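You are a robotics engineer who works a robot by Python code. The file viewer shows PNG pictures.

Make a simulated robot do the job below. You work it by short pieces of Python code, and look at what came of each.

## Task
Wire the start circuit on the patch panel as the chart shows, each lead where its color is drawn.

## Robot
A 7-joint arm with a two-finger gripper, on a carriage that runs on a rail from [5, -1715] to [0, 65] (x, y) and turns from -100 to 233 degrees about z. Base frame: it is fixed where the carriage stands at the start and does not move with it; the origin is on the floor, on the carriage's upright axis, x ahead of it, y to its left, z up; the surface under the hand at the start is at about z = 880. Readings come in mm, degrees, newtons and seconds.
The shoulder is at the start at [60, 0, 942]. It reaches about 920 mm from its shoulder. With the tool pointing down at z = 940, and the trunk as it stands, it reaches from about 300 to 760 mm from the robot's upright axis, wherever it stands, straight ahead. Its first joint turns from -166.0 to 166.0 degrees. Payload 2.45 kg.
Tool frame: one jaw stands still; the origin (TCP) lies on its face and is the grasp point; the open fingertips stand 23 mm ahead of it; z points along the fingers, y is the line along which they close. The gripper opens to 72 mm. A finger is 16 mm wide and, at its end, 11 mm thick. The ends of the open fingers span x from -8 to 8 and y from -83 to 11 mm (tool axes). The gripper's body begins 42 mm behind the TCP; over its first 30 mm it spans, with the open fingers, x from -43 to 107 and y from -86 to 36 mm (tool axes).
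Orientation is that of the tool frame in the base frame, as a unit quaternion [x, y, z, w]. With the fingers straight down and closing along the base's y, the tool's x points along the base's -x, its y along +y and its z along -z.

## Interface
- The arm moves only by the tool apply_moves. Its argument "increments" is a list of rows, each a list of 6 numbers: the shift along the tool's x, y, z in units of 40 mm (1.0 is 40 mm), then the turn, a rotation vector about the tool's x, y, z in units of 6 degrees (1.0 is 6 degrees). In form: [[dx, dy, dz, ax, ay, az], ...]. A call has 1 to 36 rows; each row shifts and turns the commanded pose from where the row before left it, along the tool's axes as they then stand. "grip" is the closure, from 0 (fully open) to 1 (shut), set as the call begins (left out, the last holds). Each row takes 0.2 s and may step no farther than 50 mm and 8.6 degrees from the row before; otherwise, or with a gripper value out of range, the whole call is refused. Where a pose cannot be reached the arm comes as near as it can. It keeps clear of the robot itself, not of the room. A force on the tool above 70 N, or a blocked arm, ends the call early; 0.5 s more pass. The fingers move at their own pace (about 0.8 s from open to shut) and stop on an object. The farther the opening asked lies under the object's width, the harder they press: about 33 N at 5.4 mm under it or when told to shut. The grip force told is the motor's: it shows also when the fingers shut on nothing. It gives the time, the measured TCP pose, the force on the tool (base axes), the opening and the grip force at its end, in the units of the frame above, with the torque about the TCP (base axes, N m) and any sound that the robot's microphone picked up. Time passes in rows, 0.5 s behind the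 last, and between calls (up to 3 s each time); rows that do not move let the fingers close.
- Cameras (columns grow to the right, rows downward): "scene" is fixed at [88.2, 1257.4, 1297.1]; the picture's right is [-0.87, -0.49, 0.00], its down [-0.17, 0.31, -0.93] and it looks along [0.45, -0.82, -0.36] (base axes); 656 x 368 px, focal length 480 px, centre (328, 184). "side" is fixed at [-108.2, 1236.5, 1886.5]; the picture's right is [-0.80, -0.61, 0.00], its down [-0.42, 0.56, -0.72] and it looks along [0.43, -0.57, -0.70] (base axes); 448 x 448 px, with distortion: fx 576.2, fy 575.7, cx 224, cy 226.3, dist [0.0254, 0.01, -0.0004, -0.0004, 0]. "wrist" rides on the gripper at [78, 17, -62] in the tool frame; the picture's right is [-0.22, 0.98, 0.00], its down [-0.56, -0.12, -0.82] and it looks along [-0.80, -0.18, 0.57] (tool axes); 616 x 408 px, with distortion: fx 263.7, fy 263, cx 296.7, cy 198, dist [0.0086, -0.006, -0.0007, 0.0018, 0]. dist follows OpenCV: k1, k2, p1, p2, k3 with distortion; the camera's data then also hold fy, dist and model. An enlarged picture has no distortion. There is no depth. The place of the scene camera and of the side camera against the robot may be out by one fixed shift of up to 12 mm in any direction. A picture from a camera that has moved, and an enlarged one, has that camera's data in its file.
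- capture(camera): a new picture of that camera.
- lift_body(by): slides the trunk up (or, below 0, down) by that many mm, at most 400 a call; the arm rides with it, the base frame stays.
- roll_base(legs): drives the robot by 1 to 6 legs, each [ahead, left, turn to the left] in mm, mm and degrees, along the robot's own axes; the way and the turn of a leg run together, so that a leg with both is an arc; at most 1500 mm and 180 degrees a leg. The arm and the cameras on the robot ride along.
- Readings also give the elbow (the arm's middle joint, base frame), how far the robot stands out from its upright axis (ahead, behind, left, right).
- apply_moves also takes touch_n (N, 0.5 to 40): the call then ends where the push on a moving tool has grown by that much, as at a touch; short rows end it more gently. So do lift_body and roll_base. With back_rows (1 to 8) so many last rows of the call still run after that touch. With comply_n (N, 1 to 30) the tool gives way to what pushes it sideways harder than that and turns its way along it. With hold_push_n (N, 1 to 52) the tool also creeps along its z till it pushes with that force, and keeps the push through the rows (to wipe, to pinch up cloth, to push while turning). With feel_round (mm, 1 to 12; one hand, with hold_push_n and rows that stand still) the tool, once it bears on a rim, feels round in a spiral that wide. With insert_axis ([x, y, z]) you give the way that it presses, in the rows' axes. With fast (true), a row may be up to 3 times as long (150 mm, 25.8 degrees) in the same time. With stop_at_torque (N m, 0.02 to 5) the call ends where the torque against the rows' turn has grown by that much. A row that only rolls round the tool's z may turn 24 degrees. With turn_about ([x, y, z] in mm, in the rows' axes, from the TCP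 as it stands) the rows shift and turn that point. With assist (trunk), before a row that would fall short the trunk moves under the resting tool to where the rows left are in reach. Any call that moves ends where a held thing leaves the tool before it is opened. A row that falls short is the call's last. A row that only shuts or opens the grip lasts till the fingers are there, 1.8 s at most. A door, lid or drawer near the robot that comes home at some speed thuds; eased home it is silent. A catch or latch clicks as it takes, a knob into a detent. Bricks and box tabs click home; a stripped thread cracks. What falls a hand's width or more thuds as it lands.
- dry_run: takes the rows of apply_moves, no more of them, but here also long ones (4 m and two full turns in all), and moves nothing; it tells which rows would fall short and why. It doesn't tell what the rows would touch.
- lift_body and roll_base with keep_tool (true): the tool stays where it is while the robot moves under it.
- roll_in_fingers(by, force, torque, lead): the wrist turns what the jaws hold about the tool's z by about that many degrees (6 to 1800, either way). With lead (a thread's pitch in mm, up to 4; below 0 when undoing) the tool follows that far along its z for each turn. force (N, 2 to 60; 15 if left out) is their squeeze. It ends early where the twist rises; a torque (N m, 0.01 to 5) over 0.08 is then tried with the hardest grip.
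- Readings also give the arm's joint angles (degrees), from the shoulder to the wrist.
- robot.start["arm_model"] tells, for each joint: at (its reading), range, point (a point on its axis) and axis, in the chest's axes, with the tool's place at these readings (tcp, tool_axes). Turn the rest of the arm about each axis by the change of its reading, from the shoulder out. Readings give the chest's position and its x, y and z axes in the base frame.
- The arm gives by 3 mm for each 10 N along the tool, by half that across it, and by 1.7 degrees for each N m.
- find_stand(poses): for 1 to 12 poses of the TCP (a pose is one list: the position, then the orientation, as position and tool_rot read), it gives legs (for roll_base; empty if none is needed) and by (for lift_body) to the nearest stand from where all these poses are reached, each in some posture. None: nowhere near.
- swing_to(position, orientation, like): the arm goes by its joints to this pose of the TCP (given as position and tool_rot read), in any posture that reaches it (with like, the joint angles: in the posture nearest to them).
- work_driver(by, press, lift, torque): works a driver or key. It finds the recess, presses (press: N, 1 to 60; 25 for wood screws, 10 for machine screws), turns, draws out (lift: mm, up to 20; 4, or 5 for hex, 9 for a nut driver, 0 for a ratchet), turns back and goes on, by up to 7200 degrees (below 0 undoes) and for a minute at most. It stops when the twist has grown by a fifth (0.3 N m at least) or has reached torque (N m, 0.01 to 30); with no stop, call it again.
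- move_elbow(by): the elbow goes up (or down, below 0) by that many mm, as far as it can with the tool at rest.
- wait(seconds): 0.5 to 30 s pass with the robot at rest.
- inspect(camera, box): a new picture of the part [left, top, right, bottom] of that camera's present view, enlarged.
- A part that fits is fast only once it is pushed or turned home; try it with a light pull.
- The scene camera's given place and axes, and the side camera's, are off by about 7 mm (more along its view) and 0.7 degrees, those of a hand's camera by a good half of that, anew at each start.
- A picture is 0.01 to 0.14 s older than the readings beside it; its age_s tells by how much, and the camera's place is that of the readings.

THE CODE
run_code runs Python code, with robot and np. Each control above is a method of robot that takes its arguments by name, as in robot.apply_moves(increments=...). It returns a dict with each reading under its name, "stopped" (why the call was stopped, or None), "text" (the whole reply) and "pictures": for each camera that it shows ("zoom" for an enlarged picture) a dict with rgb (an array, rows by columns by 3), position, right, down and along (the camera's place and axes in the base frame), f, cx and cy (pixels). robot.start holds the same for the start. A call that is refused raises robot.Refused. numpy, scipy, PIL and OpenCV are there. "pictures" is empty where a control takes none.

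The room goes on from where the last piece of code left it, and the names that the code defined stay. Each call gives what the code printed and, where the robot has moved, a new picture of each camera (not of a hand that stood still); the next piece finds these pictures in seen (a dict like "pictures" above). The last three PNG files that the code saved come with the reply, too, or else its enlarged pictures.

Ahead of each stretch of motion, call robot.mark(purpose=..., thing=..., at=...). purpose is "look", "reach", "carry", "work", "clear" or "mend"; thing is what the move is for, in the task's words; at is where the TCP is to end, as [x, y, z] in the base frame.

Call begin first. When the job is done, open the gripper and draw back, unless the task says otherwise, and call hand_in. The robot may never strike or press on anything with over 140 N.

Request:
begin()

```text
The code runs in /workdir/runs/start0.
time_s: 0.0
position: [344.4, 307.2, 1233.3]
tool_rot: [0.0, 1.0, 0.001, 0.0]
ft_force: [-1.0, -0.6, -0.2]
moment: [0.0, -0.01, -0.03]
gripper_width: 71.9
gripper_force: 0.1
joint angles: [-45.3, 9.1, 2.4, 73.6, -41.3, 120.1, 6.7]
elbow: [129.3, 75.0, 1337.2]
trunk travel left (down, up): [-425.0, 165.0]
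robot x, y, heading: [1.3, 0.8, 0.1]
stands out: [404.0, 228.0, 364.0, 1925.0]
chest position: [-0.7, -1.2, 941.5]
chest axes: [[1.0, 0.0, 0.0], [0.0, 1.0, 0.0], [0.0, 0.0, 1.0]]
at 0 s; pictures: scene, wrist, side
```

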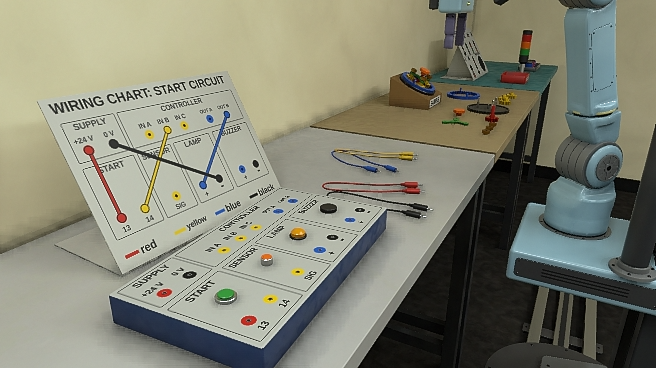

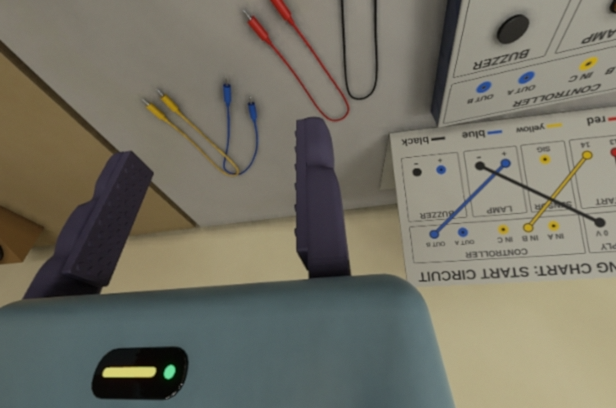

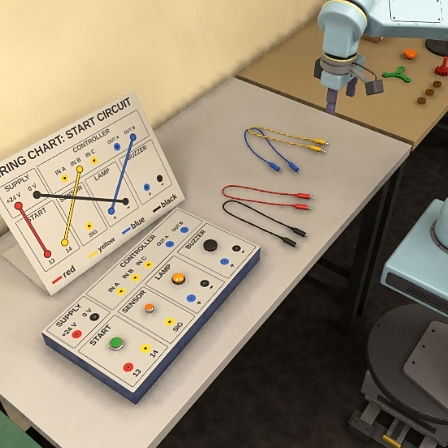

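```python
import numpy as np, json
from PIL import Image
print({k:(v if k not in('pictures',) else None) for k,v in robot.start.items()})
for k,v in robot.start['pictures'].items():
    print(k,{a:b for a,b in v.items() if a!='rgb'}, v['rgb'].shape)
r=robot.inspect(camera='scene',box=[30,60,290,280])
print(r['text']); print({a:b for a,b in r['pictures']['zoom'].items() if a!='rgb'}, r['pictures']['zoom']['rgb'].shape)
r=robot.inspect(camera='side',box=[30,190,280,410])
r=robot.inspect(camera='side',box=[205,110,345,260])
```

```text
{'stopped': None, 'text': 'time_s: 0.0\nposition: [344.4, 307.2, 1233.3]\ntool_rot: [0.0, 1.0, 0.001, 0.0]\nft_force: [-1.0, -0.6, -0.2]\nmoment: [0.0, -0.01, -0.03]\ngripper_width: 71.9\ngripper_force: 0.1\njoint angles: [-45.3, 9.1, 2.4, 73.6, -41.3, 120.1, 6.7]\nelbow: [129.3, 75.0, 1337.2]\ntrunk travel left (down, up): [-425.0, 165.0]\nrobot x, y, heading: [1.3, 0.8, 0.1]\nstands out: [404.0, 228.0, 364.0, 1925.0]\nchest position: [-0.7, -1.2, 941.5]\nchest axes: [[1.0, 0.0, 0.0], [0.0, 1.0, 0.0], [0.0, 0.0, 1.0]]', 'time_s': 0.0, 'position': [344.4, 307.2, 1233.3], 'tool_rot': [0.0, 1.0, 0.001, 0.0], 'ft_force': [-1.0, -0.6, -0.2], 'moment': [0.0, -0.01, -0.03], 'gripper_width': 71.9, 'gripper_force': 0.1, 'joint angles': [-45.3, 9.1, 2.4, 73.6, -41.3, 120.1, 6.7], 'elbow': [129.3, 75.0, 1337.2], 'trunk travel left (down, up)': [-425.0, 165.0], 'robot x, y, heading': [1.3, 0.8, 0.1], 'stands out': [404.0, 228.0, 364.0, 1925.0], 'chest position': [-0.7, -1.2, 941.5], 'chest axes': [[1.0, 0.0, 0.0], [0.0, 1.0, 0.0], [0.0, 0.0, 1.0]], 'pictures': None, 'arm_model': {'at': [-45.31, 9.12, 2.35, 73.64, -41.26, 120.06, 6.72], 'range': [[-164.0, 164.0], [-84.0, 118.0], [-147.0, 147.0], [2.0, 147.0], [-164.0, 164.0], [-164.0, 164.0], [-172.0, 172.0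]], 'point': [[60.0, 0.0, -168.4], [60.0, 0.0, 0.0], [73.6, 13.7, 120.2], [130.7, 73.7, 394.7], [197.0, 145.9, 445.7], [344.5, 307.4, 473.5], [344.5, 307.4, 403.5]], 'axis': [[0.0, 0.0, -1.0], [-0.7109, 0.7033, 0.0], [0.1115, 0.1127, 0.9874], [-0.7388, 0.6739, 0.0065], [0.6691, 0.7324, 0.1261], [-0.1004, 0.8606, -0.4992], [-0.0002, 0.0011, -1.0]], 'slides': [False, False, False, False, False, False, False], 'tcp': [344.5, 307.6, 291.9], 'tool_axes': [[-1.0, 0.0011, 0.0002], [0.0011, 1.0, 0.0011], [-0.0002, 0.0011, -1.0]]}}
scene {'position': array([  88.2, 1257.4, 1297.1]), 'right': array([-0.8735, -0.4868,  0.    ]), 'down': array([-0.1743,  0.3128, -0.9337]), 'along': array([ 0.4545, -0.8156, -0.3581]), 'f': 479.8, 'cx': 328.0, 'cy': 184.0, 'age_s': 0.033} (368, 656, 3)
wrist {'position': array([ 267.3,  324.2, 1297. ]), 'right': array([2.172e-01, 9.761e-01, 7.000e-04]), 'down': array([ 0.5607, -0.1254,  0.8185]), 'along': array([ 0.799 , -0.1773, -0.5746]), 'f': 263.7, 'cx': 296.7, 'cy': 198.0, 'fy': 263.0, 'dist': array([ 0.0086, -0.006 , -0.0007,  0.0018,  0.    ]), 'model': 'radial', 'age_s': 0.023} (408, 616, 3)
side {'position': array([-108.2, 1236.5, 1886.5]), 'right': array([-0.7958, -0.6056,  0.    ]), 'down': array([-0.4232,  0.5562, -0.7152]), 'along': array([ 0.4331, -0.5692, -0.6989]), 'f': 576.2, 'cx': 224.0, 'cy': 226.3, 'fy': 575.7, 'dist': array([ 0.0254,  0.01  , -0.0004, -0.0004,  0.    ]), 'model': 'radial', 'age_s': 0.016} (448, 448, 3)
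1.67 times; it has an f, cx and cy of its own
{'position': array([  88.2, 1257.4, 1297.1]), 'right': array([-0.8735, -0.4868,  0.    ]), 'down': array([-0.1743,  0.3128, -0.9337]), 'along': array([ 0.4545, -0.8156, -0.3581]), 'f': 802.5, 'cx': 548.7, 'cy': 207.4, 'age_s': 0.033} (368, 656, 3)
at 0 s; pictures: 002_zoom.png, 003_zoom.png, 004_zoom.png
```

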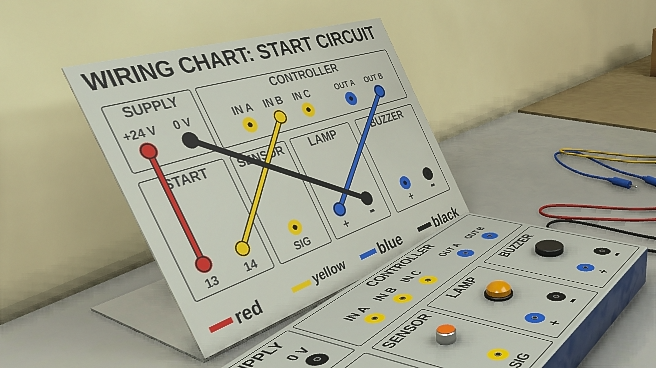

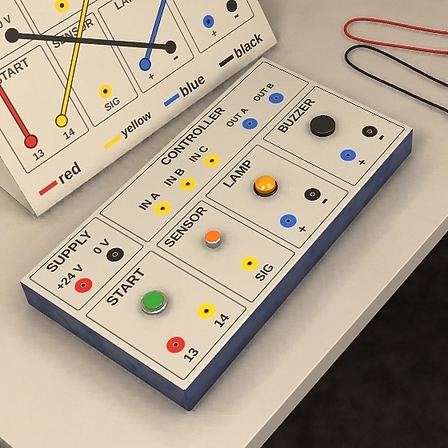

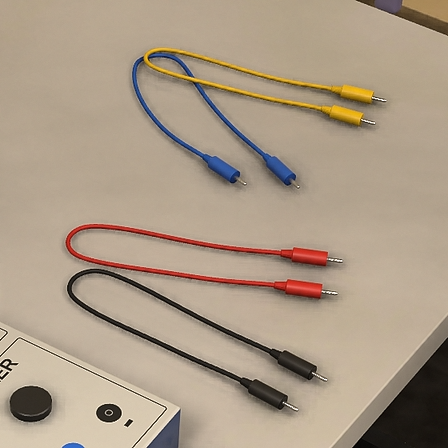

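```python
r=robot.inspect(camera='side',box=[300,0,410,120])
r=robot.inspect(camera='scene',box=[400,0,510,70])
r=robot.inspect(camera='wrist',box=[120,0,400,190])
```

```text
at 0 s; pictures: 005_zoom.png, 006_zoom.png, 007_zoom.png
```

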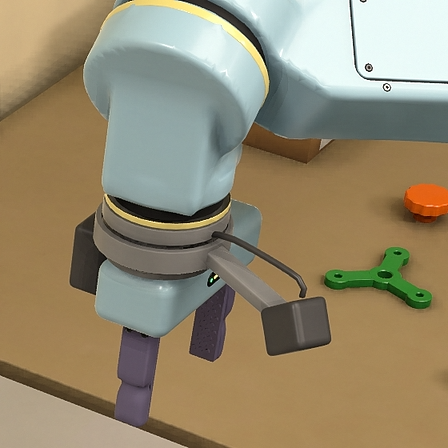

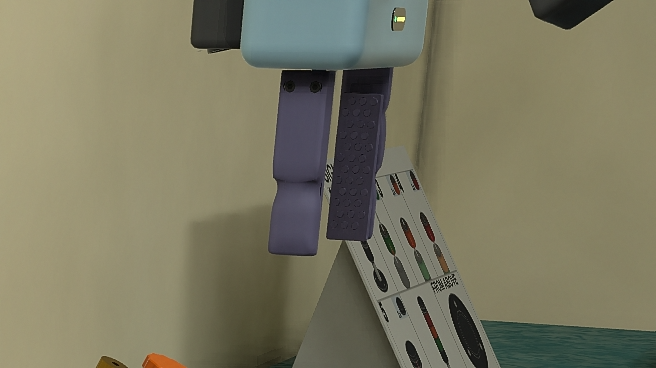

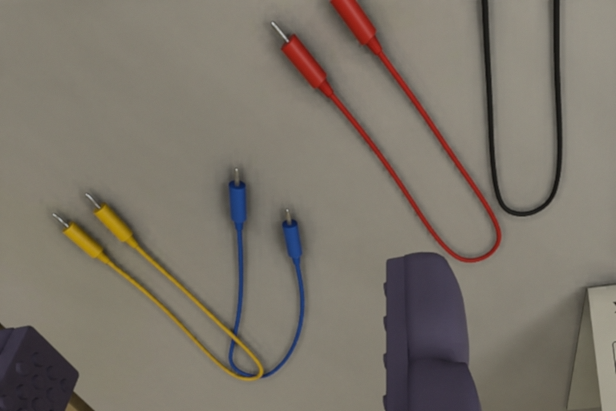

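```python
import cv2
from scipy.spatial.transform import Rotation as Rot
from scipy.optimize import least_squares
np.set_printoptions(precision=2,suppress=True,linewidth=160)
def camR(c): return np.array([c['right'],c['down'],c['along']],float)
def ray(c,u,v):
    fy=c.get('fy',c['f'])
    if c.get('dist') is not None:
        K=np.array([[c['f'],0,c['cx']],[0,fy,c['cy']],[0,0,1.]])
        x,y=cv2.undistortPoints(np.array([[[u,v]]],float),K,np.array(c['dist'],float))[0,0]
    else:
        x,y=(u-c['cx'])/c['f'],(v-c['cy'])/fy
    d=camR(c).T@np.array([x,y,1.]); return np.array(c['position'],float),d/np.linalg.norm(d)
def onz(c,u,v,z):
    o,d=ray(c,u,v); return o+d*(z-o[2])/d[2]
def proj(c,P):
    P=np.atleast_2d(P); q=(P-np.array(c['position']))@camR(c).T
    x=q[:,0]/q[:,2]; y=q[:,1]/q[:,2]
    if c.get('dist') is not None:
        k1,k2,p1,p2,k3=c['dist']; r2=x*x+y*y; s=1+k1*r2+k2*r2*r2+k3*r2**3
        x,y=x*s+2*p1*x*y+p2*(r2+2*x*x), y*s+p1*(r2+2*y*y)+2*p2*x*y
    return np.c_[c['f']*x+c['cx'],c.get('fy',c['f'])*y+c['cy']]
def tri(rays):
    A=np.zeros((3,3));b=np.zeros(3)
    for o,d in rays:
        M=np.eye(3)-np.outer(d,d);A+=M;b+=M@o
    p=np.linalg.solve(A,b)
    return p,[round(float(np.linalg.norm(np.cross(p-o,d))),2) for o,d in rays]
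def zoom(cam,box):
    return robot.inspect(camera=cam,box=[int(b) for b in box])['pictures']['zoom']
def save(c,name,s=1,marks=None):
    im=c['rgb'] if isinstance(c,dict) else c
    im=cv2.resize(np.ascontiguousarray(im),None,fx=s,fy=s,interpolation=cv2.INTER_CUBIC)
    if marks is not None:
        for m in marks: cv2.drawMarker(im,(int(round((m[0]+.5)*s-.5)),int(round((m[1]+.5)*s-.5))),(0,255,0),cv2.MARKER_CROSS,9,1)
    Image.fromarray(im).save(name)
S0=robot.start['pictures']
zA=zoom('side',[35,200,270,410]); zB=zoom('scene',[100,180,400,368]); zC=zoom('wrist',[420,0,616,130])
save(zA,'a.png',2);save(zB,'b.png',2);save(zC,'c.png',2)
```

```text
at 0 s; pictures: a.png, b.png, c.png
```

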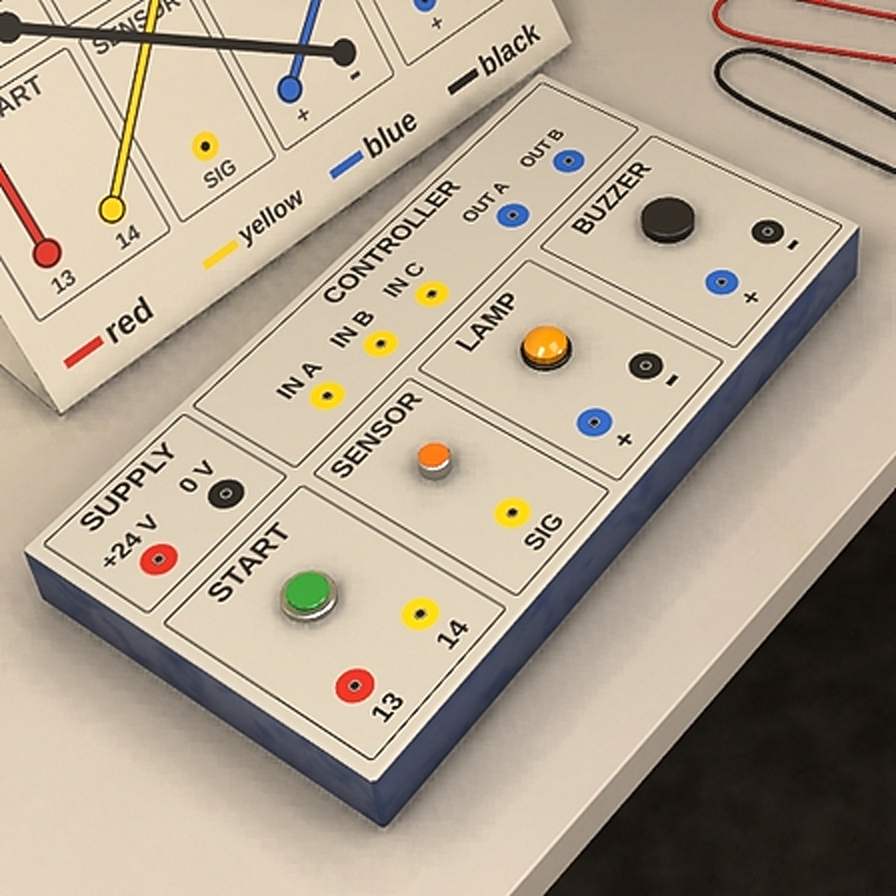

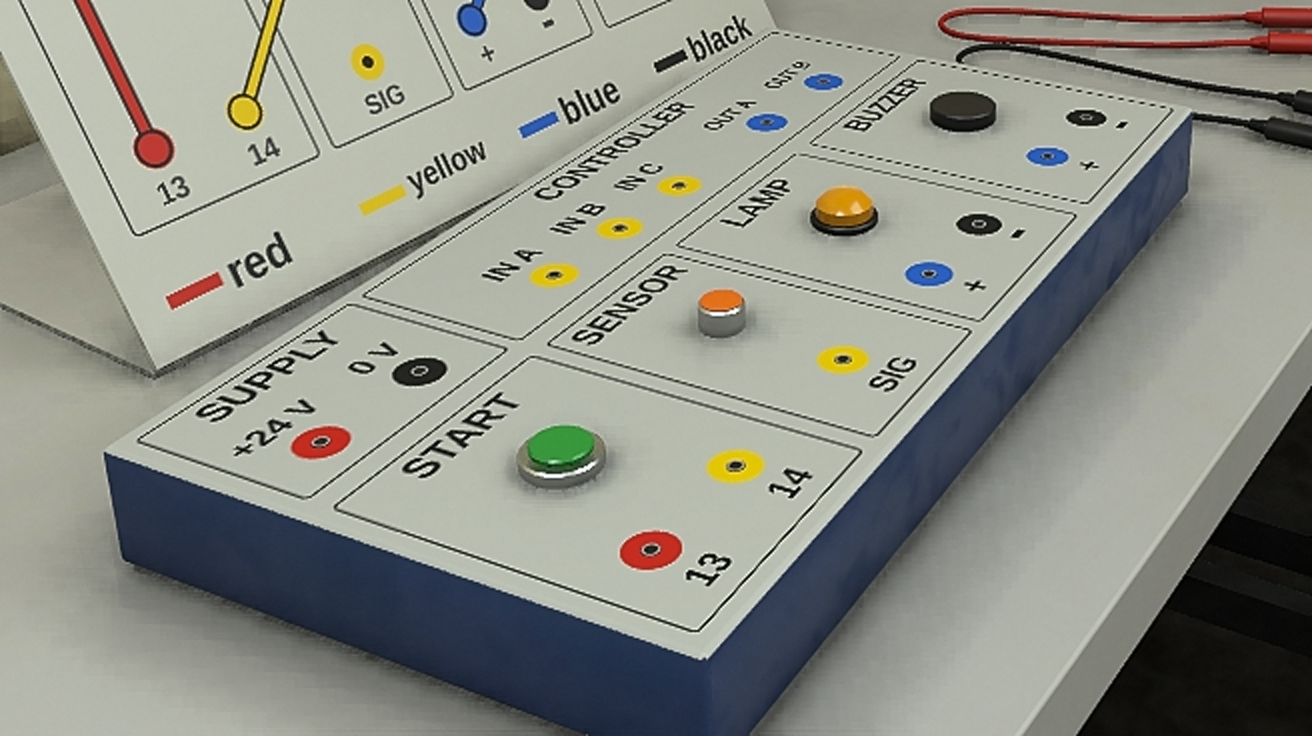

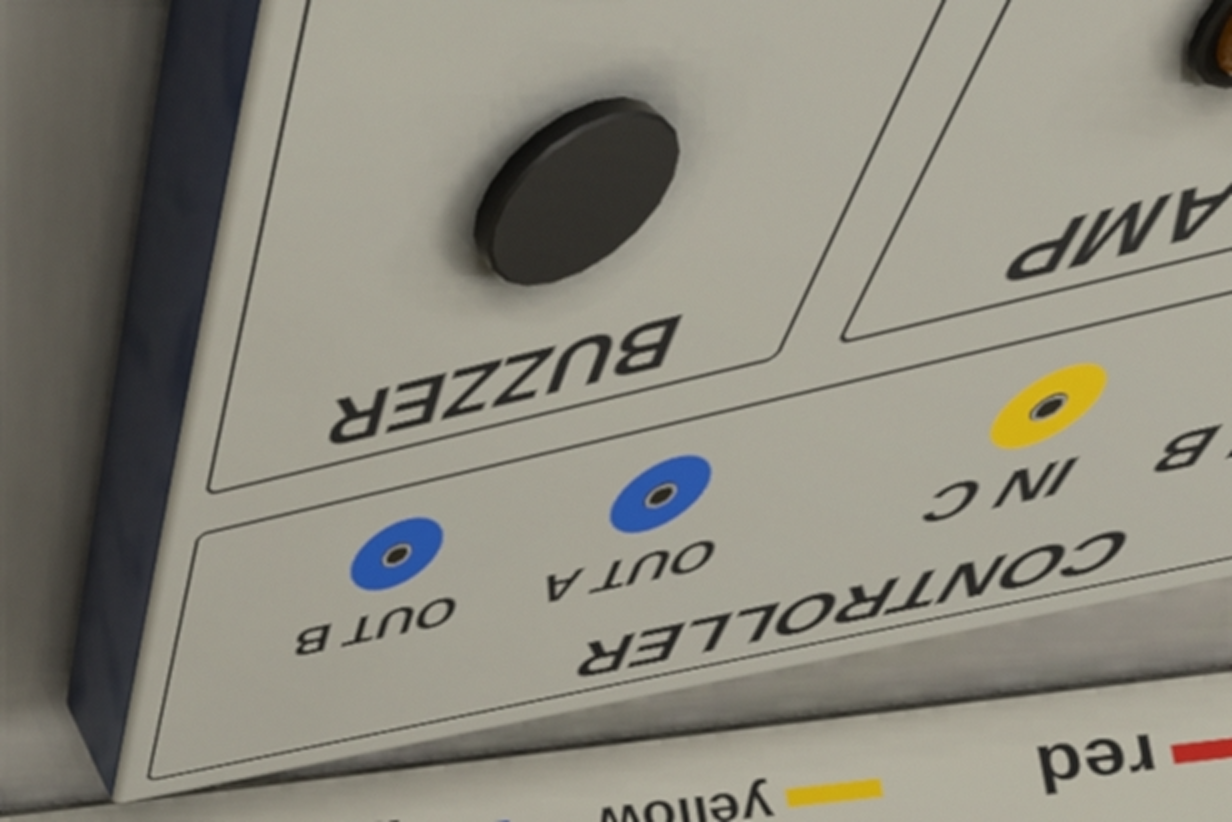

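```python
def h(p,s=2): return ((p[0]+.5)/s-.5,(p[1]+.5)/s-.5)
obsA=dict(V24=(158,559),V0=(226,493),S13=(354,685),S14=(420,613),SIG=(512,512),LP=(594,422),LM=(646,365),BP=(721,282),BM=(767,231),INA=(327,395),INB=(380,343),INC=(432,293),OA=(512,215),OB=(568,160),c1=(24,552),c2=(377,783),c3=(859,228),c4=(541,74),b2=(385,827),b1=(41,597),ch1=(60,413),ch2=(571,41))
obsB=dict(V24=(320,441),V0=(419,371),S13=(651,549),S14=(735,465),SIG=(843,359),LP=(928,273),LM=(978,223),BP=(1047,156),BM=(1086,117),INA=(554,274),INB=(619,228),INC=(679,185),OA=(766,122),OB=(823,81),c1=(104,454),c2=(706,660),c3=(1192,110),c4=(770,30),b1=(123,559),ch1=(156,374))
obsC=dict(OB=(397,554),OA=(660,495),INC=(1048,406),c4=(117,801))
P={}
for k in obsA:
    rs=[ray(zA,*h(obsA[k]))]
    if k in obsB: rs.append(ray(zB,*h(obsB[k])))
    if len(rs)>1:
        p,e=tri(rs); P[k]=p; s=f'{k} {p} {e}'
        if k in obsC:
            p,e=tri(rs+[ray(zC,*h(obsC[k]))]); s+=f'  with wrist {p} {e}'
        print(s)
    else: print(k,onz(zA,*h(obsA[k]),880))
zD=zoom('side',[215,115,335,255]); zE=zoom('scene',[315,140,445,225]); zF=zoom('wrist',[130,0,400,185])
save(zD,'a.png',2);save(zE,'b.png',2);save(zF,'c.png',2)
```

```text
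V24 [536.45 884.93 933.49] [7.36, 7.36]
V0 [542.1  832.53 930.53] [7.86, 7.86]
S13 [405.89 873.86 928.49] [6.89, 6.89]
S14 [410.36 821.85 926.51] [7.5, 7.5]
SIG [416.64 743.69 923.9 ] [7.95, 7.95]
LP [422.53 668.82 922.31] [8.73, 8.73]
LM [426.49 618.16 921.07] [9.2, 9.2]
BP [432.46 539.73 919.06] [9.4, 9.4]
BM [436.35 488.84 918.14] [9.7, 9.7]
INA [549.18 749.86 928.26] [8.45, 8.45]
INB [553.95 702.73 926.13] [8.73, 8.73]
INC [557.77 655.45 924.91] [9.16, 9.16]  with wrist [543.3  670.3  938.85] [10.18, 10.84, 3.33]
OA [564.05 577.88 923.44] [9.68, 9.68]  with wrist [548.09 596.34 938.93] [11.14, 11.57, 3.59]
OB [569.11 519.55 921.99] [10.01, 10.01]  with wrist [551.28 541.85 939.29] [12.0, 12.19, 4.04]
c1 [594.28 925.1  933.85] [7.26, 7.26]
c2 [361.09 905.26 926.21] [7.45, 7.45]
c3 [395.79 449.92 915.06] [10.41, 10.41]
c4 [636.97 467.49 919.11] [10.55, 10.55]  with wrist [616.55 492.73 937.62] [13.21, 12.41, 3.85]
b2 [355.87 902.12 880.  ]
b1 [596.4  924.13 890.01] [7.32, 7.32]
ch1 [689.98 833.58 886.28] [8.7, 8.7]
ch2 [661.19 395.41 880.  ]
at 0 s; pictures: a.png, b.png, c.png
```

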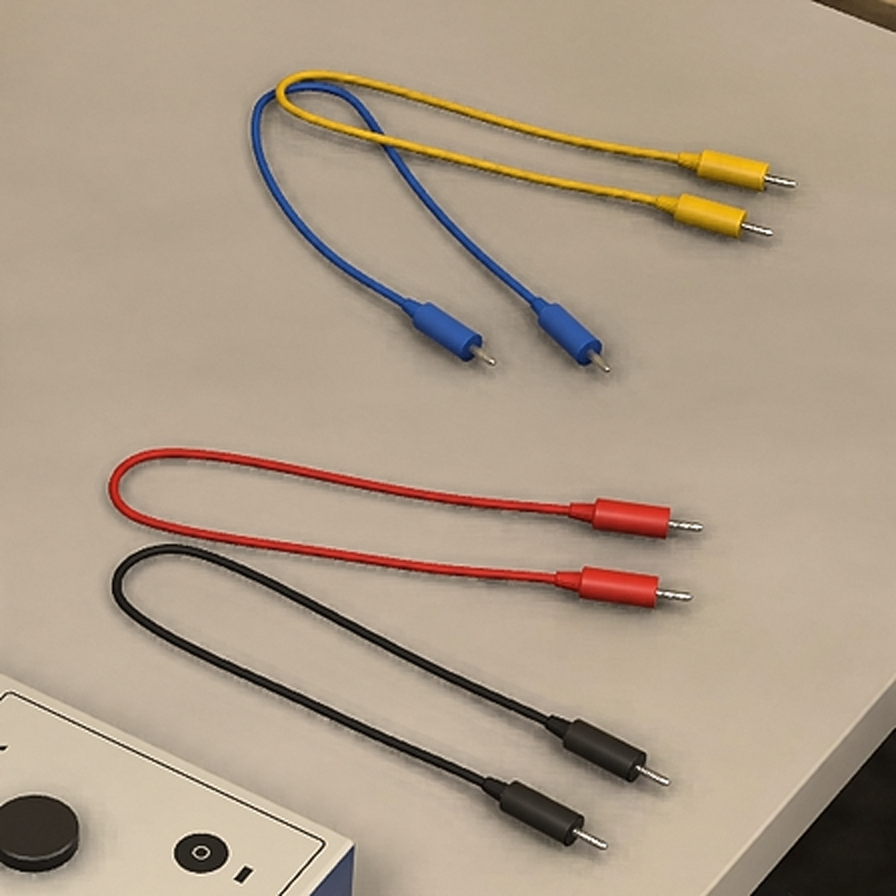

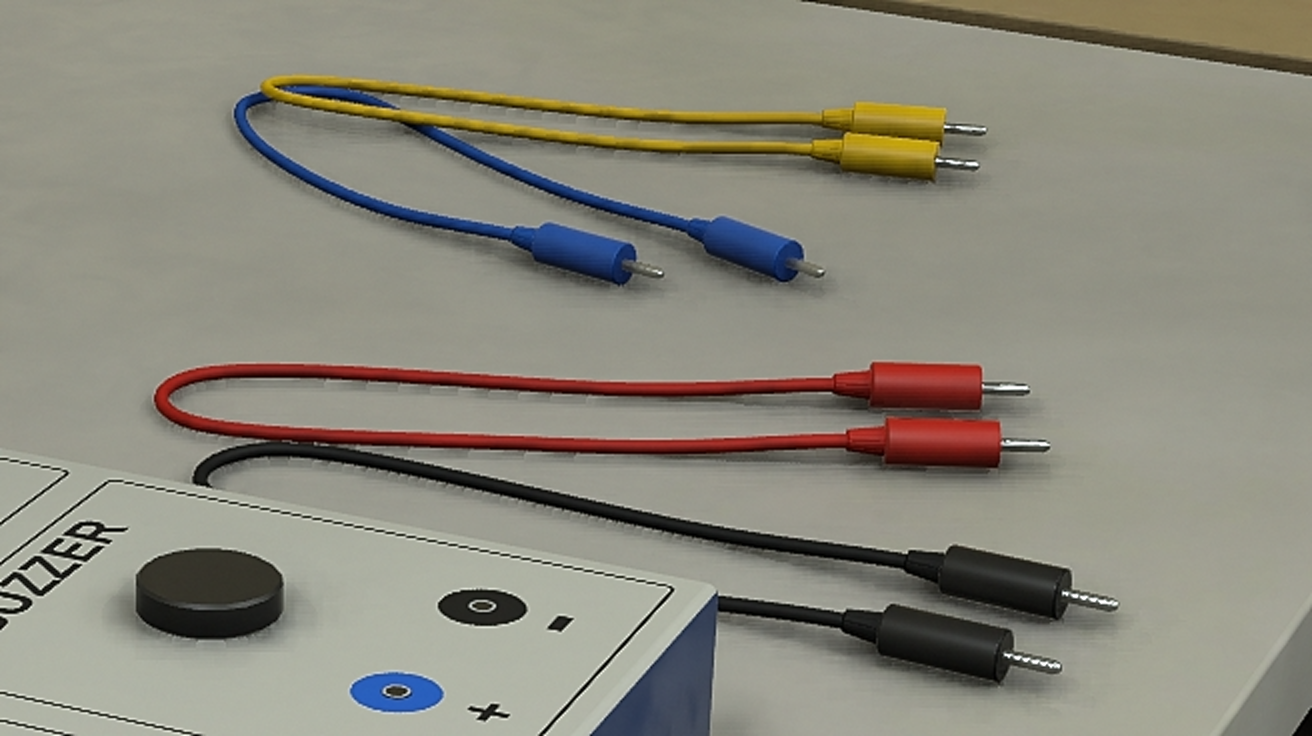

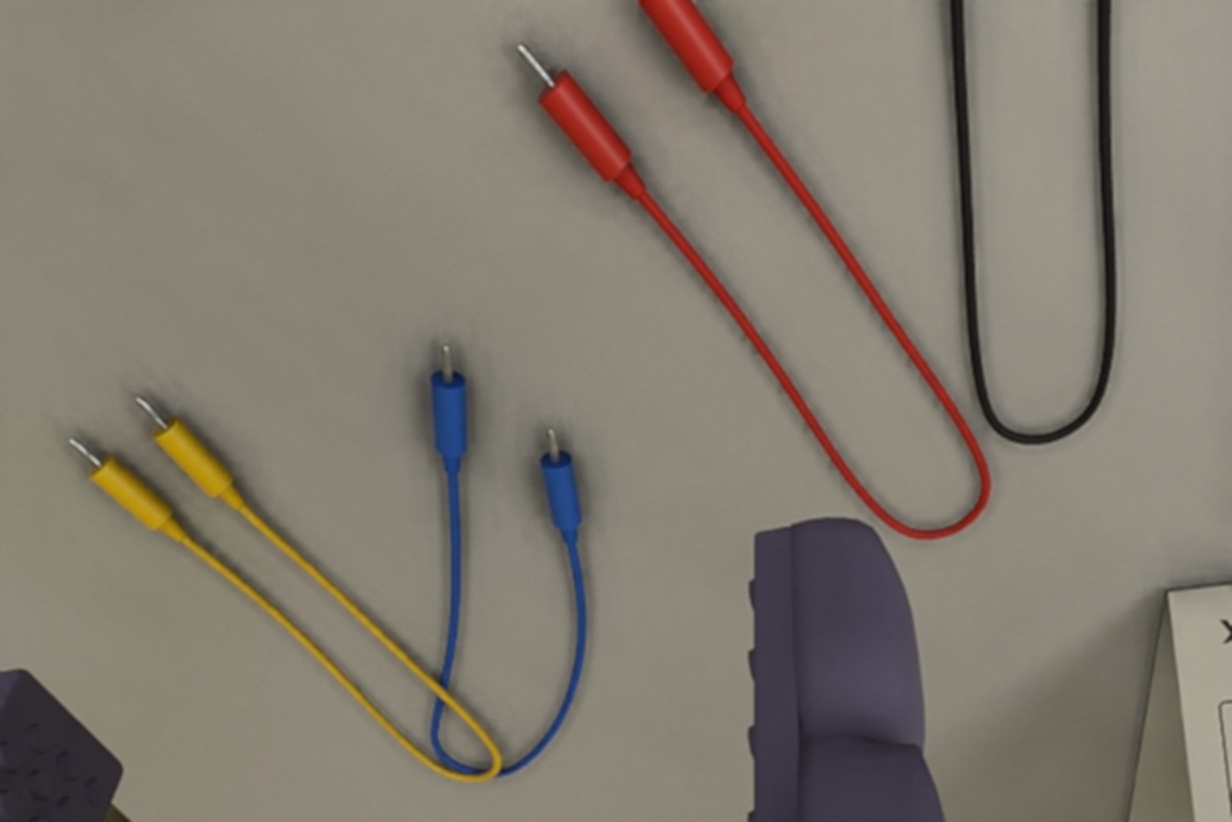

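```python
obsD=dict(Y1t=(797,184),Y1c=(679,159),Y2t=(773,233),Y2c=(657,202),B1t=(609,370),B1c=(533,300),B2t=(494,363),B2c=(406,304),R1t=(703,526),R1c=(571,511),R2t=(692,597),R2c=(556,578),K1t=(669,783),K1c=(548,721),K2t=(606,847),K2c=(484,783))
obsE=dict(Y1t=(987,129),Y1c=(823,118),Y2t=(979,165),Y2c=(812,149),B1t=(825,273),B1c=(689,225),B2t=(664,274),B2c=(513,235),R1t=(1030,389),R1c=(834,384),R2t=(1050,445),R2c=(847,439),K1t=(1119,605),K1c=(907,561),K2t=(1061,667),K2c=(843,621))
obsF=dict(Y1t=(70,440),Y1c=(185,540),Y2t=(137,398),Y2c=(242,507),B1t=(447,346),B1c=(452,472),B2t=(551,430),B2c=(571,542),R1t=(519,45),R1c=(640,196),R2c=(740,111))
zG=zoom('side',[305,50,380,125]); zH=zoom('scene',[410,0,519,61])
T0p=np.array(robot.start['position']);T0R=Rot.from_quat(robot.start['tool_rot']).as_matrix()
fp=np.array([[x,y,23] for x in(-8,8) for y in (0,11,-72,-83)])
W=T0p+fp@T0R.T
save(zG,'a.png',2,proj(zG,W));save(zH,'b.png',2,proj(zH,W))
print(np.c_[fp,proj(zG,W)*2,proj(zH,W)*2])
save(S0['wrist'],'c.png',2,proj(S0['wrist'],np.r_[W,[T0p]]))
```

```text
[[ -8.     0.    23.   159.7  794.84 458.13 579.75]
 [ -8.    11.    23.   127.17 823.18 438.56 585.28]
 [ -8.   -72.    23.   364.54 616.39 577.4  546.06]
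 [ -8.   -83.    23.   394.65 590.16 594.38 541.27]
 [  8.     0.    23.   239.78 826.34 557.41 584.34]
 [  8.    11.    23.   207.48 855.02 538.66 589.96]
 [  8.   -72.    23.   443.1  645.85 671.59 550.12]
 [  8.   -83.    23.   472.98 619.33 687.84 545.26]]
at 0 s; pictures: a.png, b.png, c.png
```

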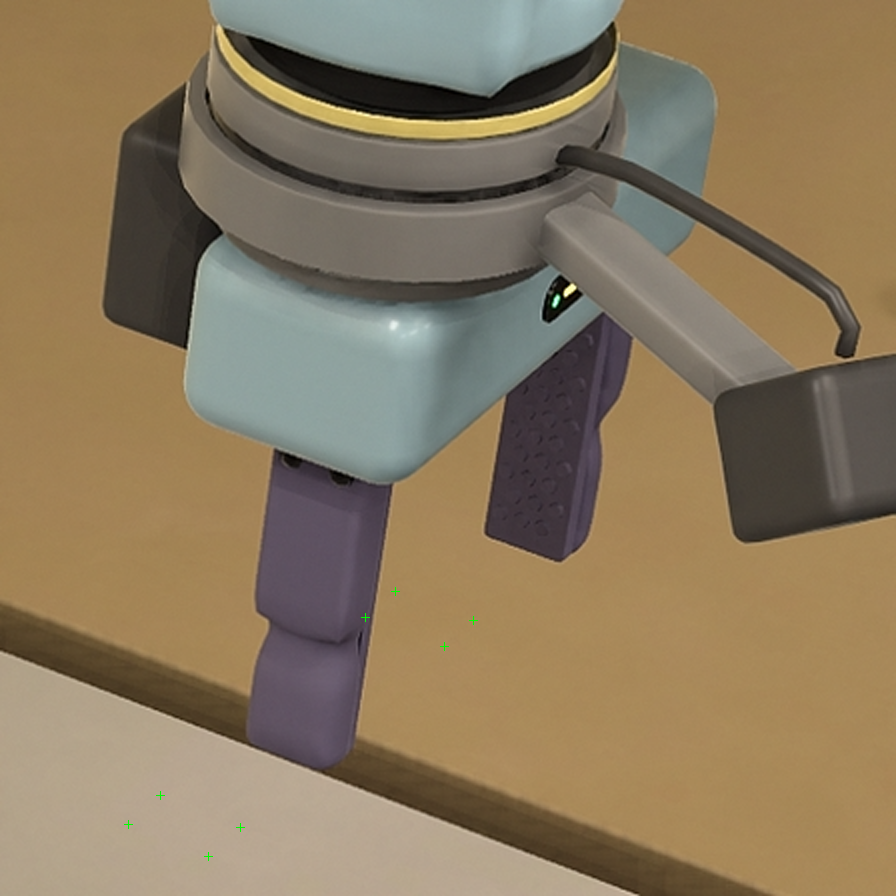

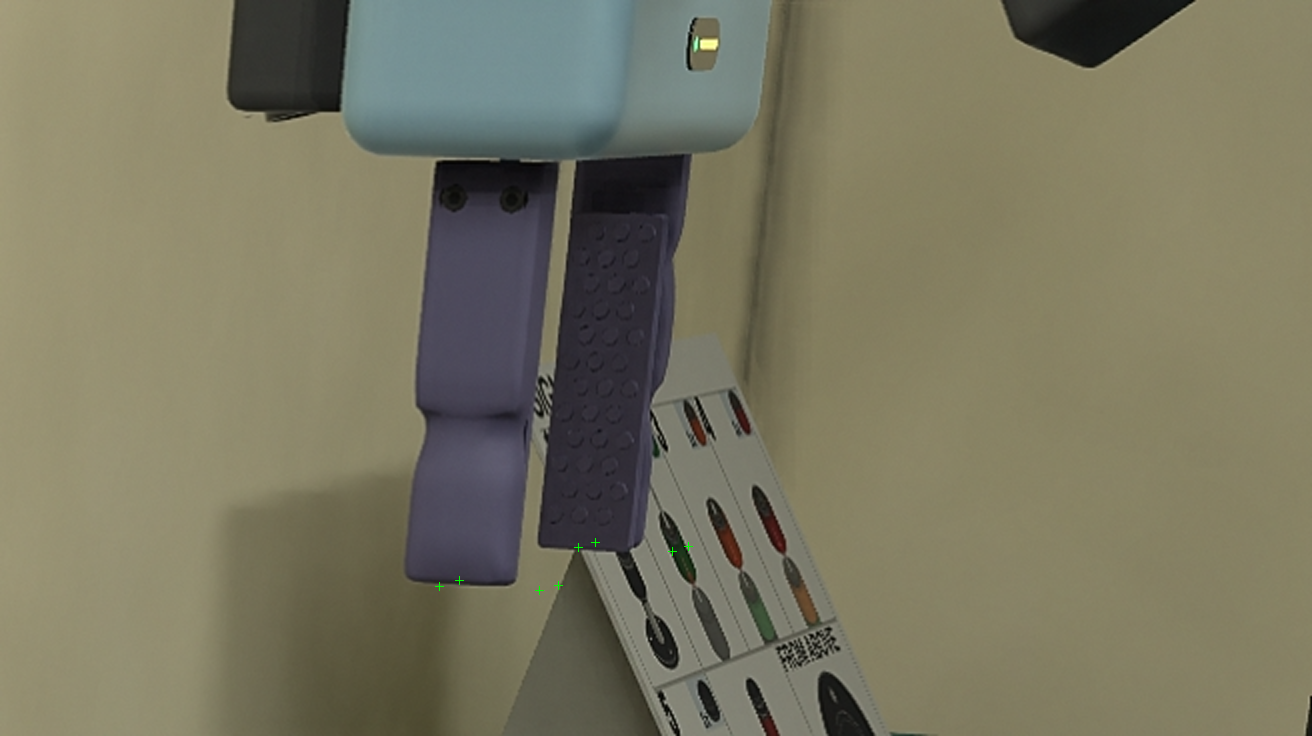

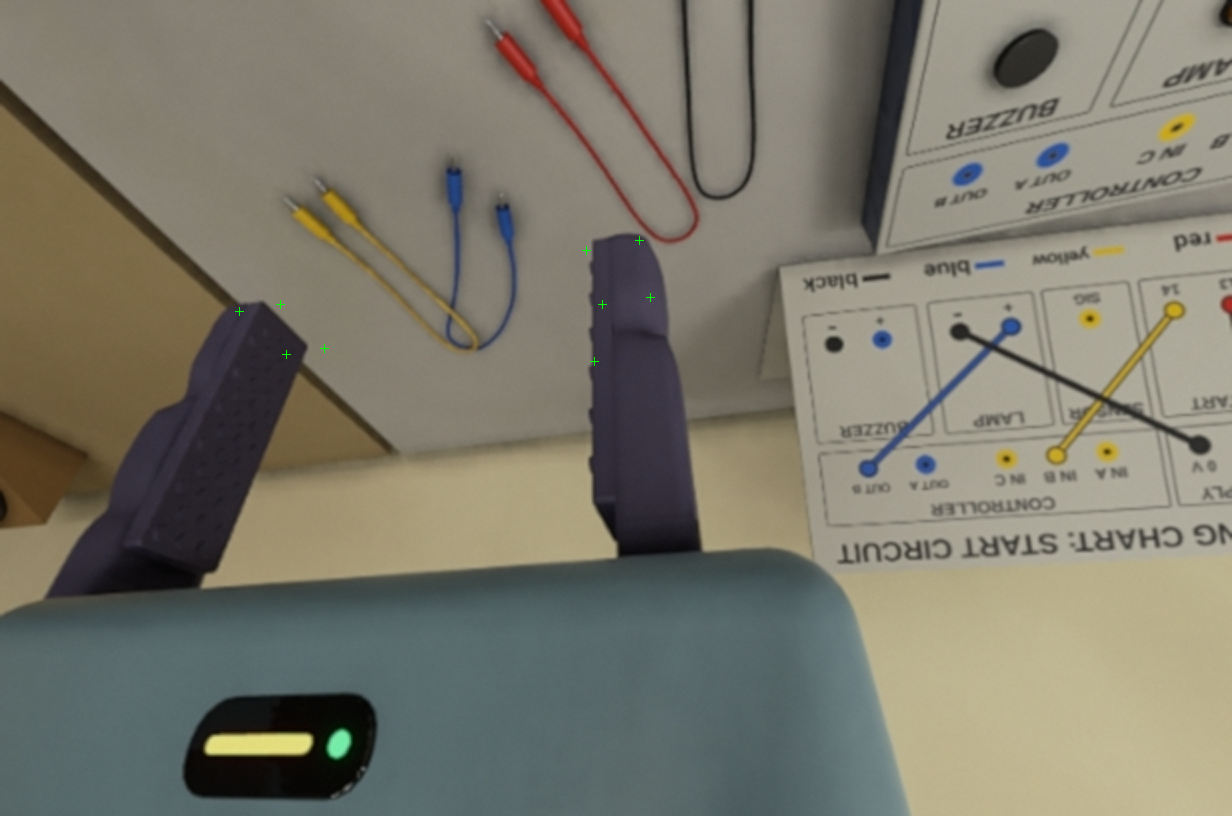

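```python
zI=zoom('wrist',[20,140,200,300]); zJ=zoom('wrist',[230,110,400,285])
save(zI,'a.png',2);save(zJ,'b.png',2)
print({a:b for a,b in zI.items() if a!='rgb'})
```

```text
{'position': array([ 267.3,  324.2, 1297. ]), 'right': array([0.22, 0.98, 0.  ]), 'down': array([ 0.56, -0.13,  0.82]), 'along': array([ 0.8 , -0.18, -0.57]), 'f': 672.9, 'cx': 786.2, 'cy': 148.2, 'age_s': 0.023}
at 0 s; pictures: a.png, b.png
```

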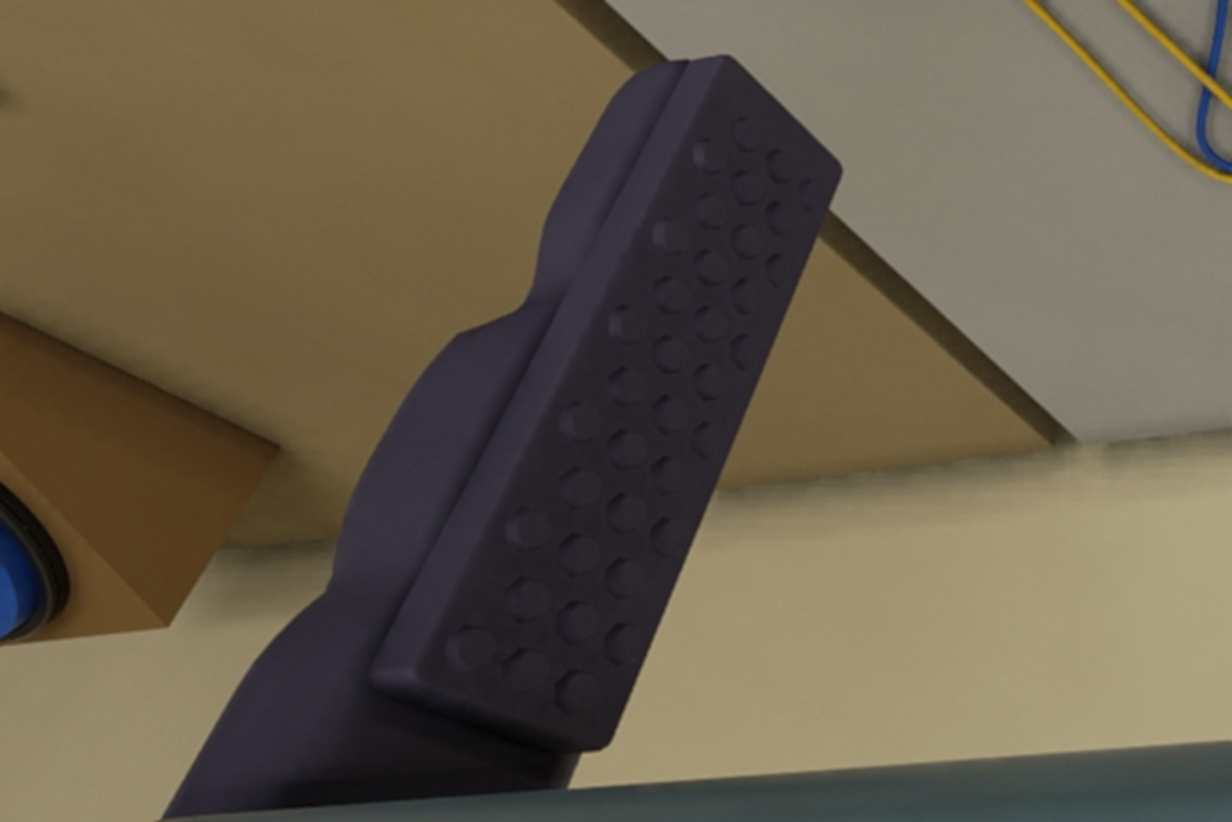

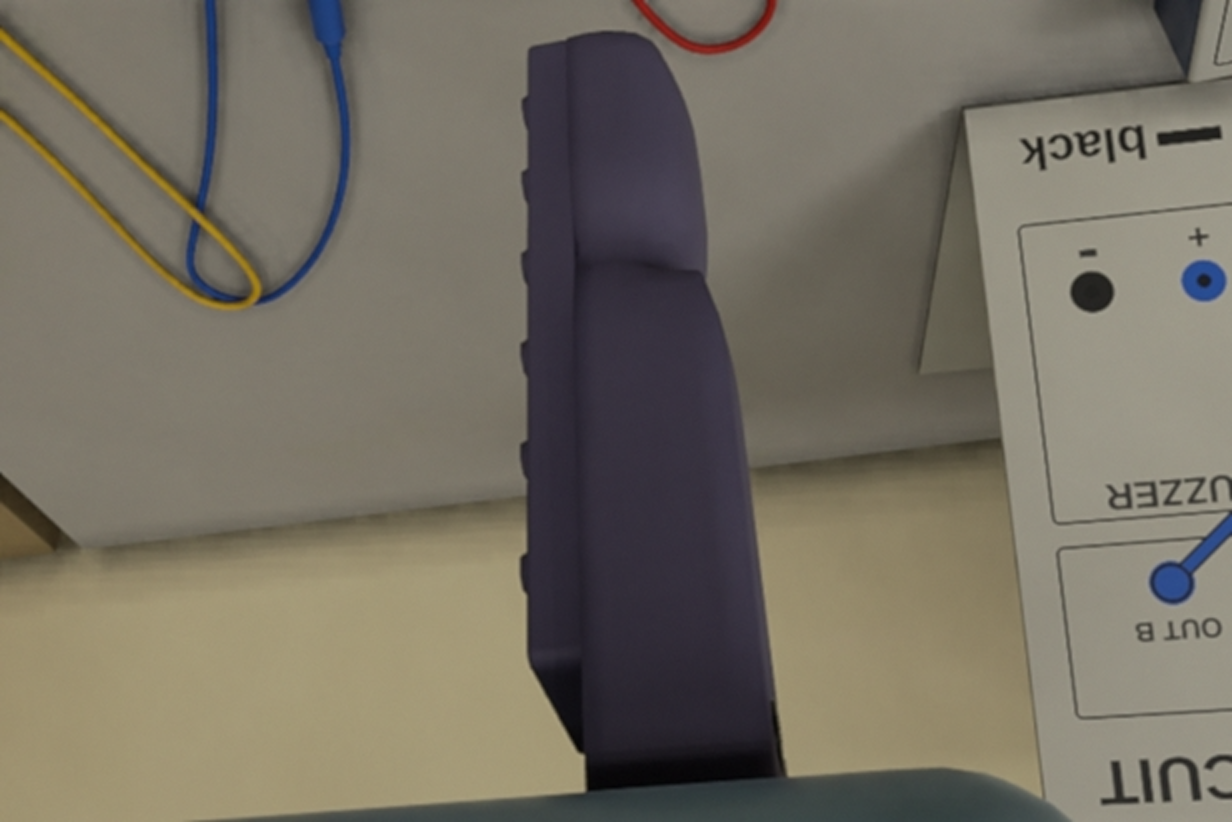

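```python
def h(p,s=2): return ((p[0]+.5)/s,(p[1]+.5)/s)
def save(c,name,s=1,marks=None):
    im=c['rgb'] if isinstance(c,dict) else c
    im=cv2.resize(np.ascontiguousarray(im),None,fx=s,fy=s,interpolation=cv2.INTER_CUBIC)
    if marks is not None:
        for m in marks: cv2.drawMarker(im,(int(round(m[0]*s-.5)),int(round(m[1]*s-.5))),(0,255,0),cv2.MARKER_CROSS,9,1)
    Image.fromarray(im).save(name)
def meta(c): return {a:b for a,b in c.items() if a!='rgb'}
def corr(c,x):
    R=camR(c); U,_,Vt=np.linalg.svd(R); R=U@Vt
    d=dict(c); d['position']=np.array(c['position'],float)+R.T@x[3:6]
    R2=Rot.from_rotvec(np.radians(x[:3])).as_matrix()@R
    d['right'],d['down'],d['along']=R2; return d
OBS=[]  # (cam, camdict, uv, name, sigma, toolpose)
def add(cam,c,d,s=2,sig=1.0,pose=None):
    for k,p in d.items(): OBS.append((cam,meta(c),h(p,s),k,sig,pose))
add('side',zA,{k:v for k,v in obsA.items() if k not in('b1','b2','ch1','ch2')},sig=.6)
add('scene',zB,{k:v for k,v in obsB.items() if k not in('b1','ch1','c4')},sig=.6)
add('wrist',zC,obsC,sig=1.)
add('side',zD,obsD,sig=1.2);add('scene',zE,obsE,sig=1.2);add('wrist',zF,obsF,sig=1.2)
pose0=(T0p,T0R)
add('side',zG,{'f_m-':(485,534),'f_m+':(561,563)},sig=1.5,pose=pose0)
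add('scene',zH,{'f_m-':(538,546),'f_m+':(630,551),'f_u-':(579,212),'f_u+':(667,214)},sig=1.5,pose=pose0)
add('wrist',zI,{'f_m+':(728,52),'f_m-':(845,168),'f_u+':(408,690),'f_u-':(607,752)},sig=1.5,pose=pose0)
add('wrist',zJ,{'f_f+':(528,46),'f_g+':(528,660)},sig=1.5,pose=pose0)
SOCK=['V24','V0','S13','S14','SIG','LP','LM','BP','BM','INA','INB','INC','OA','OB','c1','c2','c3','c4']
CAL={k:np.zeros(6) for k in('side','scene','wrist')}
PT={}
def BA(verbose=True,extra=None):
    global CAL,PT,ZP,ZC,GL
    names=sorted({o[3] for o in OBS if not o[3].startswith('f_')})
    for n in names:
        if n not in PT:
            o=[o for o in OBS if o[3]==n][0]; PT[n]=onz(corr(o[1],CAL[o[0]]),*o[2],925 if n in SOCK else 887)
    x0=np.r_[CAL['side'],CAL['scene'],CAL['wrist'],925,887,-32,8,23,np.concatenate([PT[n] for n in names])]
    groups={}
    for o in OBS: groups.setdefault((o[0],json.dumps({k:np.array(v).tolist() for k,v in o[1].items()})),[]).append(o)
    def res(x,info=False):
        C={'side':x[0:6],'scene':x[6:12],'wrist':x[12:18]}; zp,zc,zu,hw,zt=x[18:23]
        pts=dict(zip(names,x[23:].reshape(-1,3)))
        F={'f_m+':(hw,-71.9,zt),'f_m-':(-hw,-71.9,zt),'f_u+':(hw,-71.9,zu),'f_u-':(-hw,-71.9,zu),'f_f+':(hw,0,zt),'f_g+':(hw,0,zu)}
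        r=[];inf=[]
        for (cam,_),os_ in groups.items():
            c=corr(os_[0][1],C[cam])
            Pw=np.array([o[5][0]+o[5][1]@np.array(F[o[3]]) if o[3].startswith('f_') else pts[o[3]] for o in os_])
            e=proj(c,Pw)-np.array([o[2] for o in os_])
            r.append((e/np.array([o[4] for o in os_])[:,None]).ravel())
            if info: inf+=[(cam,o[3],ee) for o,ee in zip(os_,e)]
        if info: return inf
        for k,sr,st in(('side',.6,8),('scene',.6,8),('wrist',.4,3)): r+=[C[k][:3]/sr,C[k][3:]/st]
        r.append([(pts[n][2]-zp)/.2 for n in names if n in SOCK])
        r.append([(pts[n][2]-zc)/.7 for n in names if len(n)==3 and n[0] in 'YBRK' and n[2] in 'tc'])
        r.append([(hw-8)/.3,(zt-23)/.4,(zc-887)/8])
        if extra: r.append(extra(pts,zp,zc))
        return np.concatenate(r)
    s=least_squares(res,x0,loss='soft_l1',f_scale=2)
    x=s.x; CAL={'side':x[0:6],'scene':x[6:12],'wrist':x[12:18]}; ZP,ZC=x[18:20]; GL=x[20:23]
    PT.update(dict(zip(names,x[23:].reshape(-1,3))))
    if verbose:
        cov=np.linalg.pinv(s.jac.T@s.jac); sd=np.sqrt(np.diag(cov))
        print('cost',s.cost,CAL,'ZP,ZC',ZP,ZC,GL,'sd',sd[:23])
        for i,n in enumerate(names): print(n,PT[n],sd[23+3*i:26+3*i])
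        print([(a,b,np.round(c,1).tolist()) for a,b,c in res(x,True) if np.linalg.norm(c)>1.8])
BA()
for n in ['Y1','Y2','B1','B2','R1','R2','K1','K2']:
    d=PT[n+'t']-PT[n+'c']; print(n,np.linalg.norm(d),np.degrees(np.arctan2(d[1],d[0])))
```

```text
cost 26.330026963492962 {'side': array([ 0.24,  0.8 , -0.08,  0.08,  4.01, 18.61]), 'scene': array([ 0.07, -0.66,  0.4 , -4.8 ,  2.78, -3.93]), 'wrist': array([-0.29, -0.25, -0.23, -1.68,  0.44,  8.39])} ZP,ZC 931.8568102810013 888.1182585067664 [-30.85   7.62  22.93] sd [0.14 0.17 0.16 3.9  3.13 6.66 0.09 0.18 0.13 3.43 2.18 5.5  0.16 0.18 0.12 0.3  0.49 0.52 1.92 2.03 0.5  0.11 0.4 ]
B1c [530.28 142.05 888.03] [1.75 1.76 2.11]
B1t [479.2  162.73 888.21] [1.47 1.54 2.1 ]
B2c [572.95 176.81 887.91] [1.94 1.76 2.11]
B2t [519.99 187.45 888.15] [1.65 1.57 2.1 ]
BM [424.83 519.85 931.86] [1.4  1.86 1.92]
BP [421.8  567.75 931.86] [1.48 2.   1.92]
INA [542.65 763.26 931.87] [2.32 2.95 1.93]
INB [545.31 719.07 931.85] [2.23 2.76 1.93]
INC [547.69 674.53 931.92] [2.08 2.58 1.92]
K1c [385.58 353.09 888.09] [1.22 1.69 2.11]
K1t [331.89 353.35 888.2 ] [1.11 1.66 2.11]
K2c [386.61 394.97 888.07] [1.26 1.71 2.11]
K2t [332.96 395.04 888.26] [1.16 1.69 2.11]
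LM [417.58 641.31 931.87] [1.63 2.27 1.92]
LP [414.62 689.14 931.87] [1.74 2.47 1.92]
OA [552.48 600.32 931.86] [1.95 2.21 1.92]
OB [555.62 545.77 931.87] [1.87 1.96 1.92]
R1c [444.73 246.5  887.97] [1.28 1.24 2.08]
R1t [396.45 223.8  888.22] [1.11 1.18 2.08]
R2c [427.32 283.98 888.18] [1.23 1.16 2.08]
R2t [378.74 261.12 888.15] [1.16 1.76 2.11]
S13 [402.72 884.08 931.88] [2.25 3.41 1.93]
S14 [405.79 834.55 931.87] [2.11 3.16 1.93]
SIG [410.01 760.41 931.86] [1.92 2.79 1.93]
V0 [537.96 842.61 931.86] [2.49 3.33 1.93]
V24 [535.16 892.22 931.89] [2.6  3.58 1.93]
Y1c [534.59  18.25 888.14] [1.91 2.29 2.12]
Y1t [483.09   3.23 888.21] [1.69 2.26 2.12]
Y2c [525.58  51.02 888.02] [1.82 2.11 2.12]
Y2t [473.2   40.08 888.07] [1.59 2.05 2.11]
c1 [592.6  932.1  931.81] [2.94 3.86 1.93]
c2 [357.94 916.42 931.82] [2.3  3.55 1.93]
c3 [384.12 485.91 931.83] [1.25 1.77 1.92]
c4 [620.2  496.24 931.8 ] [2.14 1.9  1.93]
[('scene', 'f_m-', [1.7, -0.7]), ('scene', 'f_u-', [-1.8, 0.6]), ('wrist', 'f_u+', [0.6, -3.9]), ('wrist', 'f_u-', [0.2, 1.8]), ('wrist', 'f_g+', [-0.0, 2.5])]
Y1 53.644323058270466 -163.74428954841076
Y2 53.516769176047106 -168.20660167228525
B1 55.10617807436431 157.95453072348405
B2 54.02066732694851 168.6315914488155
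R1 53.34728287951803 -154.81935895726969
R2 53.687579659402154 -154.80011815525543
K1 53.686143644124215 179.72419698735575
K2 53.64437572159476 179.92664845875157
at 0 s; pictures: none, as the robot has not moved
```

```python
def Rtool(yaw,tilt):
    # yaw 0, tilt 0: start orientation. tilt>0: fingers point away along the yaw heading (camera low); tilt<0: camera high
    return (Rot.from_euler('z',yaw,degrees=True)*Rot.from_euler('y',-tilt,degrees=True)*Rot.from_quat([0,1,0,0])).as_matrix()
def q(R): return Rot.from_matrix(R).as_quat().tolist()
print(Rtool(0,35))
for n in ['V24','V0','S13','S14','INB','LP','LM','OB']:
    for yaw,t in [(0,35),(57,35),(57,60),(57,88)]:
        R=Rtool(yaw,t); p=PT[n]+[0,0,20]-R@[0,-6.5,17]
        r=robot.find_stand(poses=[list(p)+q(R)])
        print(n,yaw,t,r['text'].replace('\n',' | '))
```

```text
[[-0.82  0.    0.57]
 [ 0.    1.    0.  ]
 [-0.57  0.   -0.82]]
V24 0 35 legs: None | by: None
V24 57 35 legs: None | by: None
V24 57 60 legs: None | by: None
V24 57 88 legs: None | by: None
V0 0 35 legs: None | by: None
V0 57 35 legs: None | by: None
V0 57 60 legs: None | by: None
V0 57 88 legs: [[-0.2, 62.8, 0.0], [0.0, 0.0, 30.0]] | by: 0.0
S13 0 35 legs: None | by: None
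S13 57 35 legs: None | by: None
S13 57 60 legs: [[-0.2, 62.8, 0.0], [0.0, 0.0, 60.0]] | by: 100.0
S13 57 88 legs: [[-0.2, 62.8, 0.0], [0.0, 0.0, 15.0]] | by: 0.0
S14 0 35 legs: None | by: None
S14 57 35 legs: None | by: None
S14 57 60 legs: [[-0.2, 62.8, 0.0], [0.0, 0.0, 15.0]] | by: 100.0
S14 57 88 legs: [[-0.2, 62.8, 0.0], [0.0, 0.0, 15.0]] | by: 0.0
INB 0 35 legs: None | by: None
INB 57 35 legs: [[-0.2, 62.8, 0.0], [0.0, 0.0, 15.0]] | by: 100.0
INB 57 60 legs: [[-0.2, 62.8, 0.0]] | by: 100.0
INB 57 88 legs: [[-0.2, 62.8, 0.0]] | by: 0.0
LP 0 35 legs: [[-0.2, 62.8, 0.0], [0.0, 0.0, 15.0]] | by: 100.0
LP 57 35 legs: [[-0.2, 62.8, 0.0]] | by: 100.0
LP 57 60 legs: [[-0.2, 62.8, 0.0]] | by: 0.0
LP 57 88 legs: [] | by: 0.0
LM 0 35 legs: [[-0.2, 62.8, 0.0], [0.0, 0.0, 15.0]] | by: 100.0
LM 57 35 legs: [[-0.2, 62.8, 0.0]] | by: 0.0
LM 57 60 legs: [] | by: 0.0
LM 57 88 legs: [] | by: 0.0
OB 0 35 legs: [[-0.2, 62.8, 0.0]] | by: 100.0
OB 57 35 legs: [[-0.2, 62.8, 0.0]] | by: 100.0
OB 57 60 legs: [] | by: 0.0
OB 57 88 legs: [] | by: 0.0
at 0 s; pictures: scene, wrist, side
```

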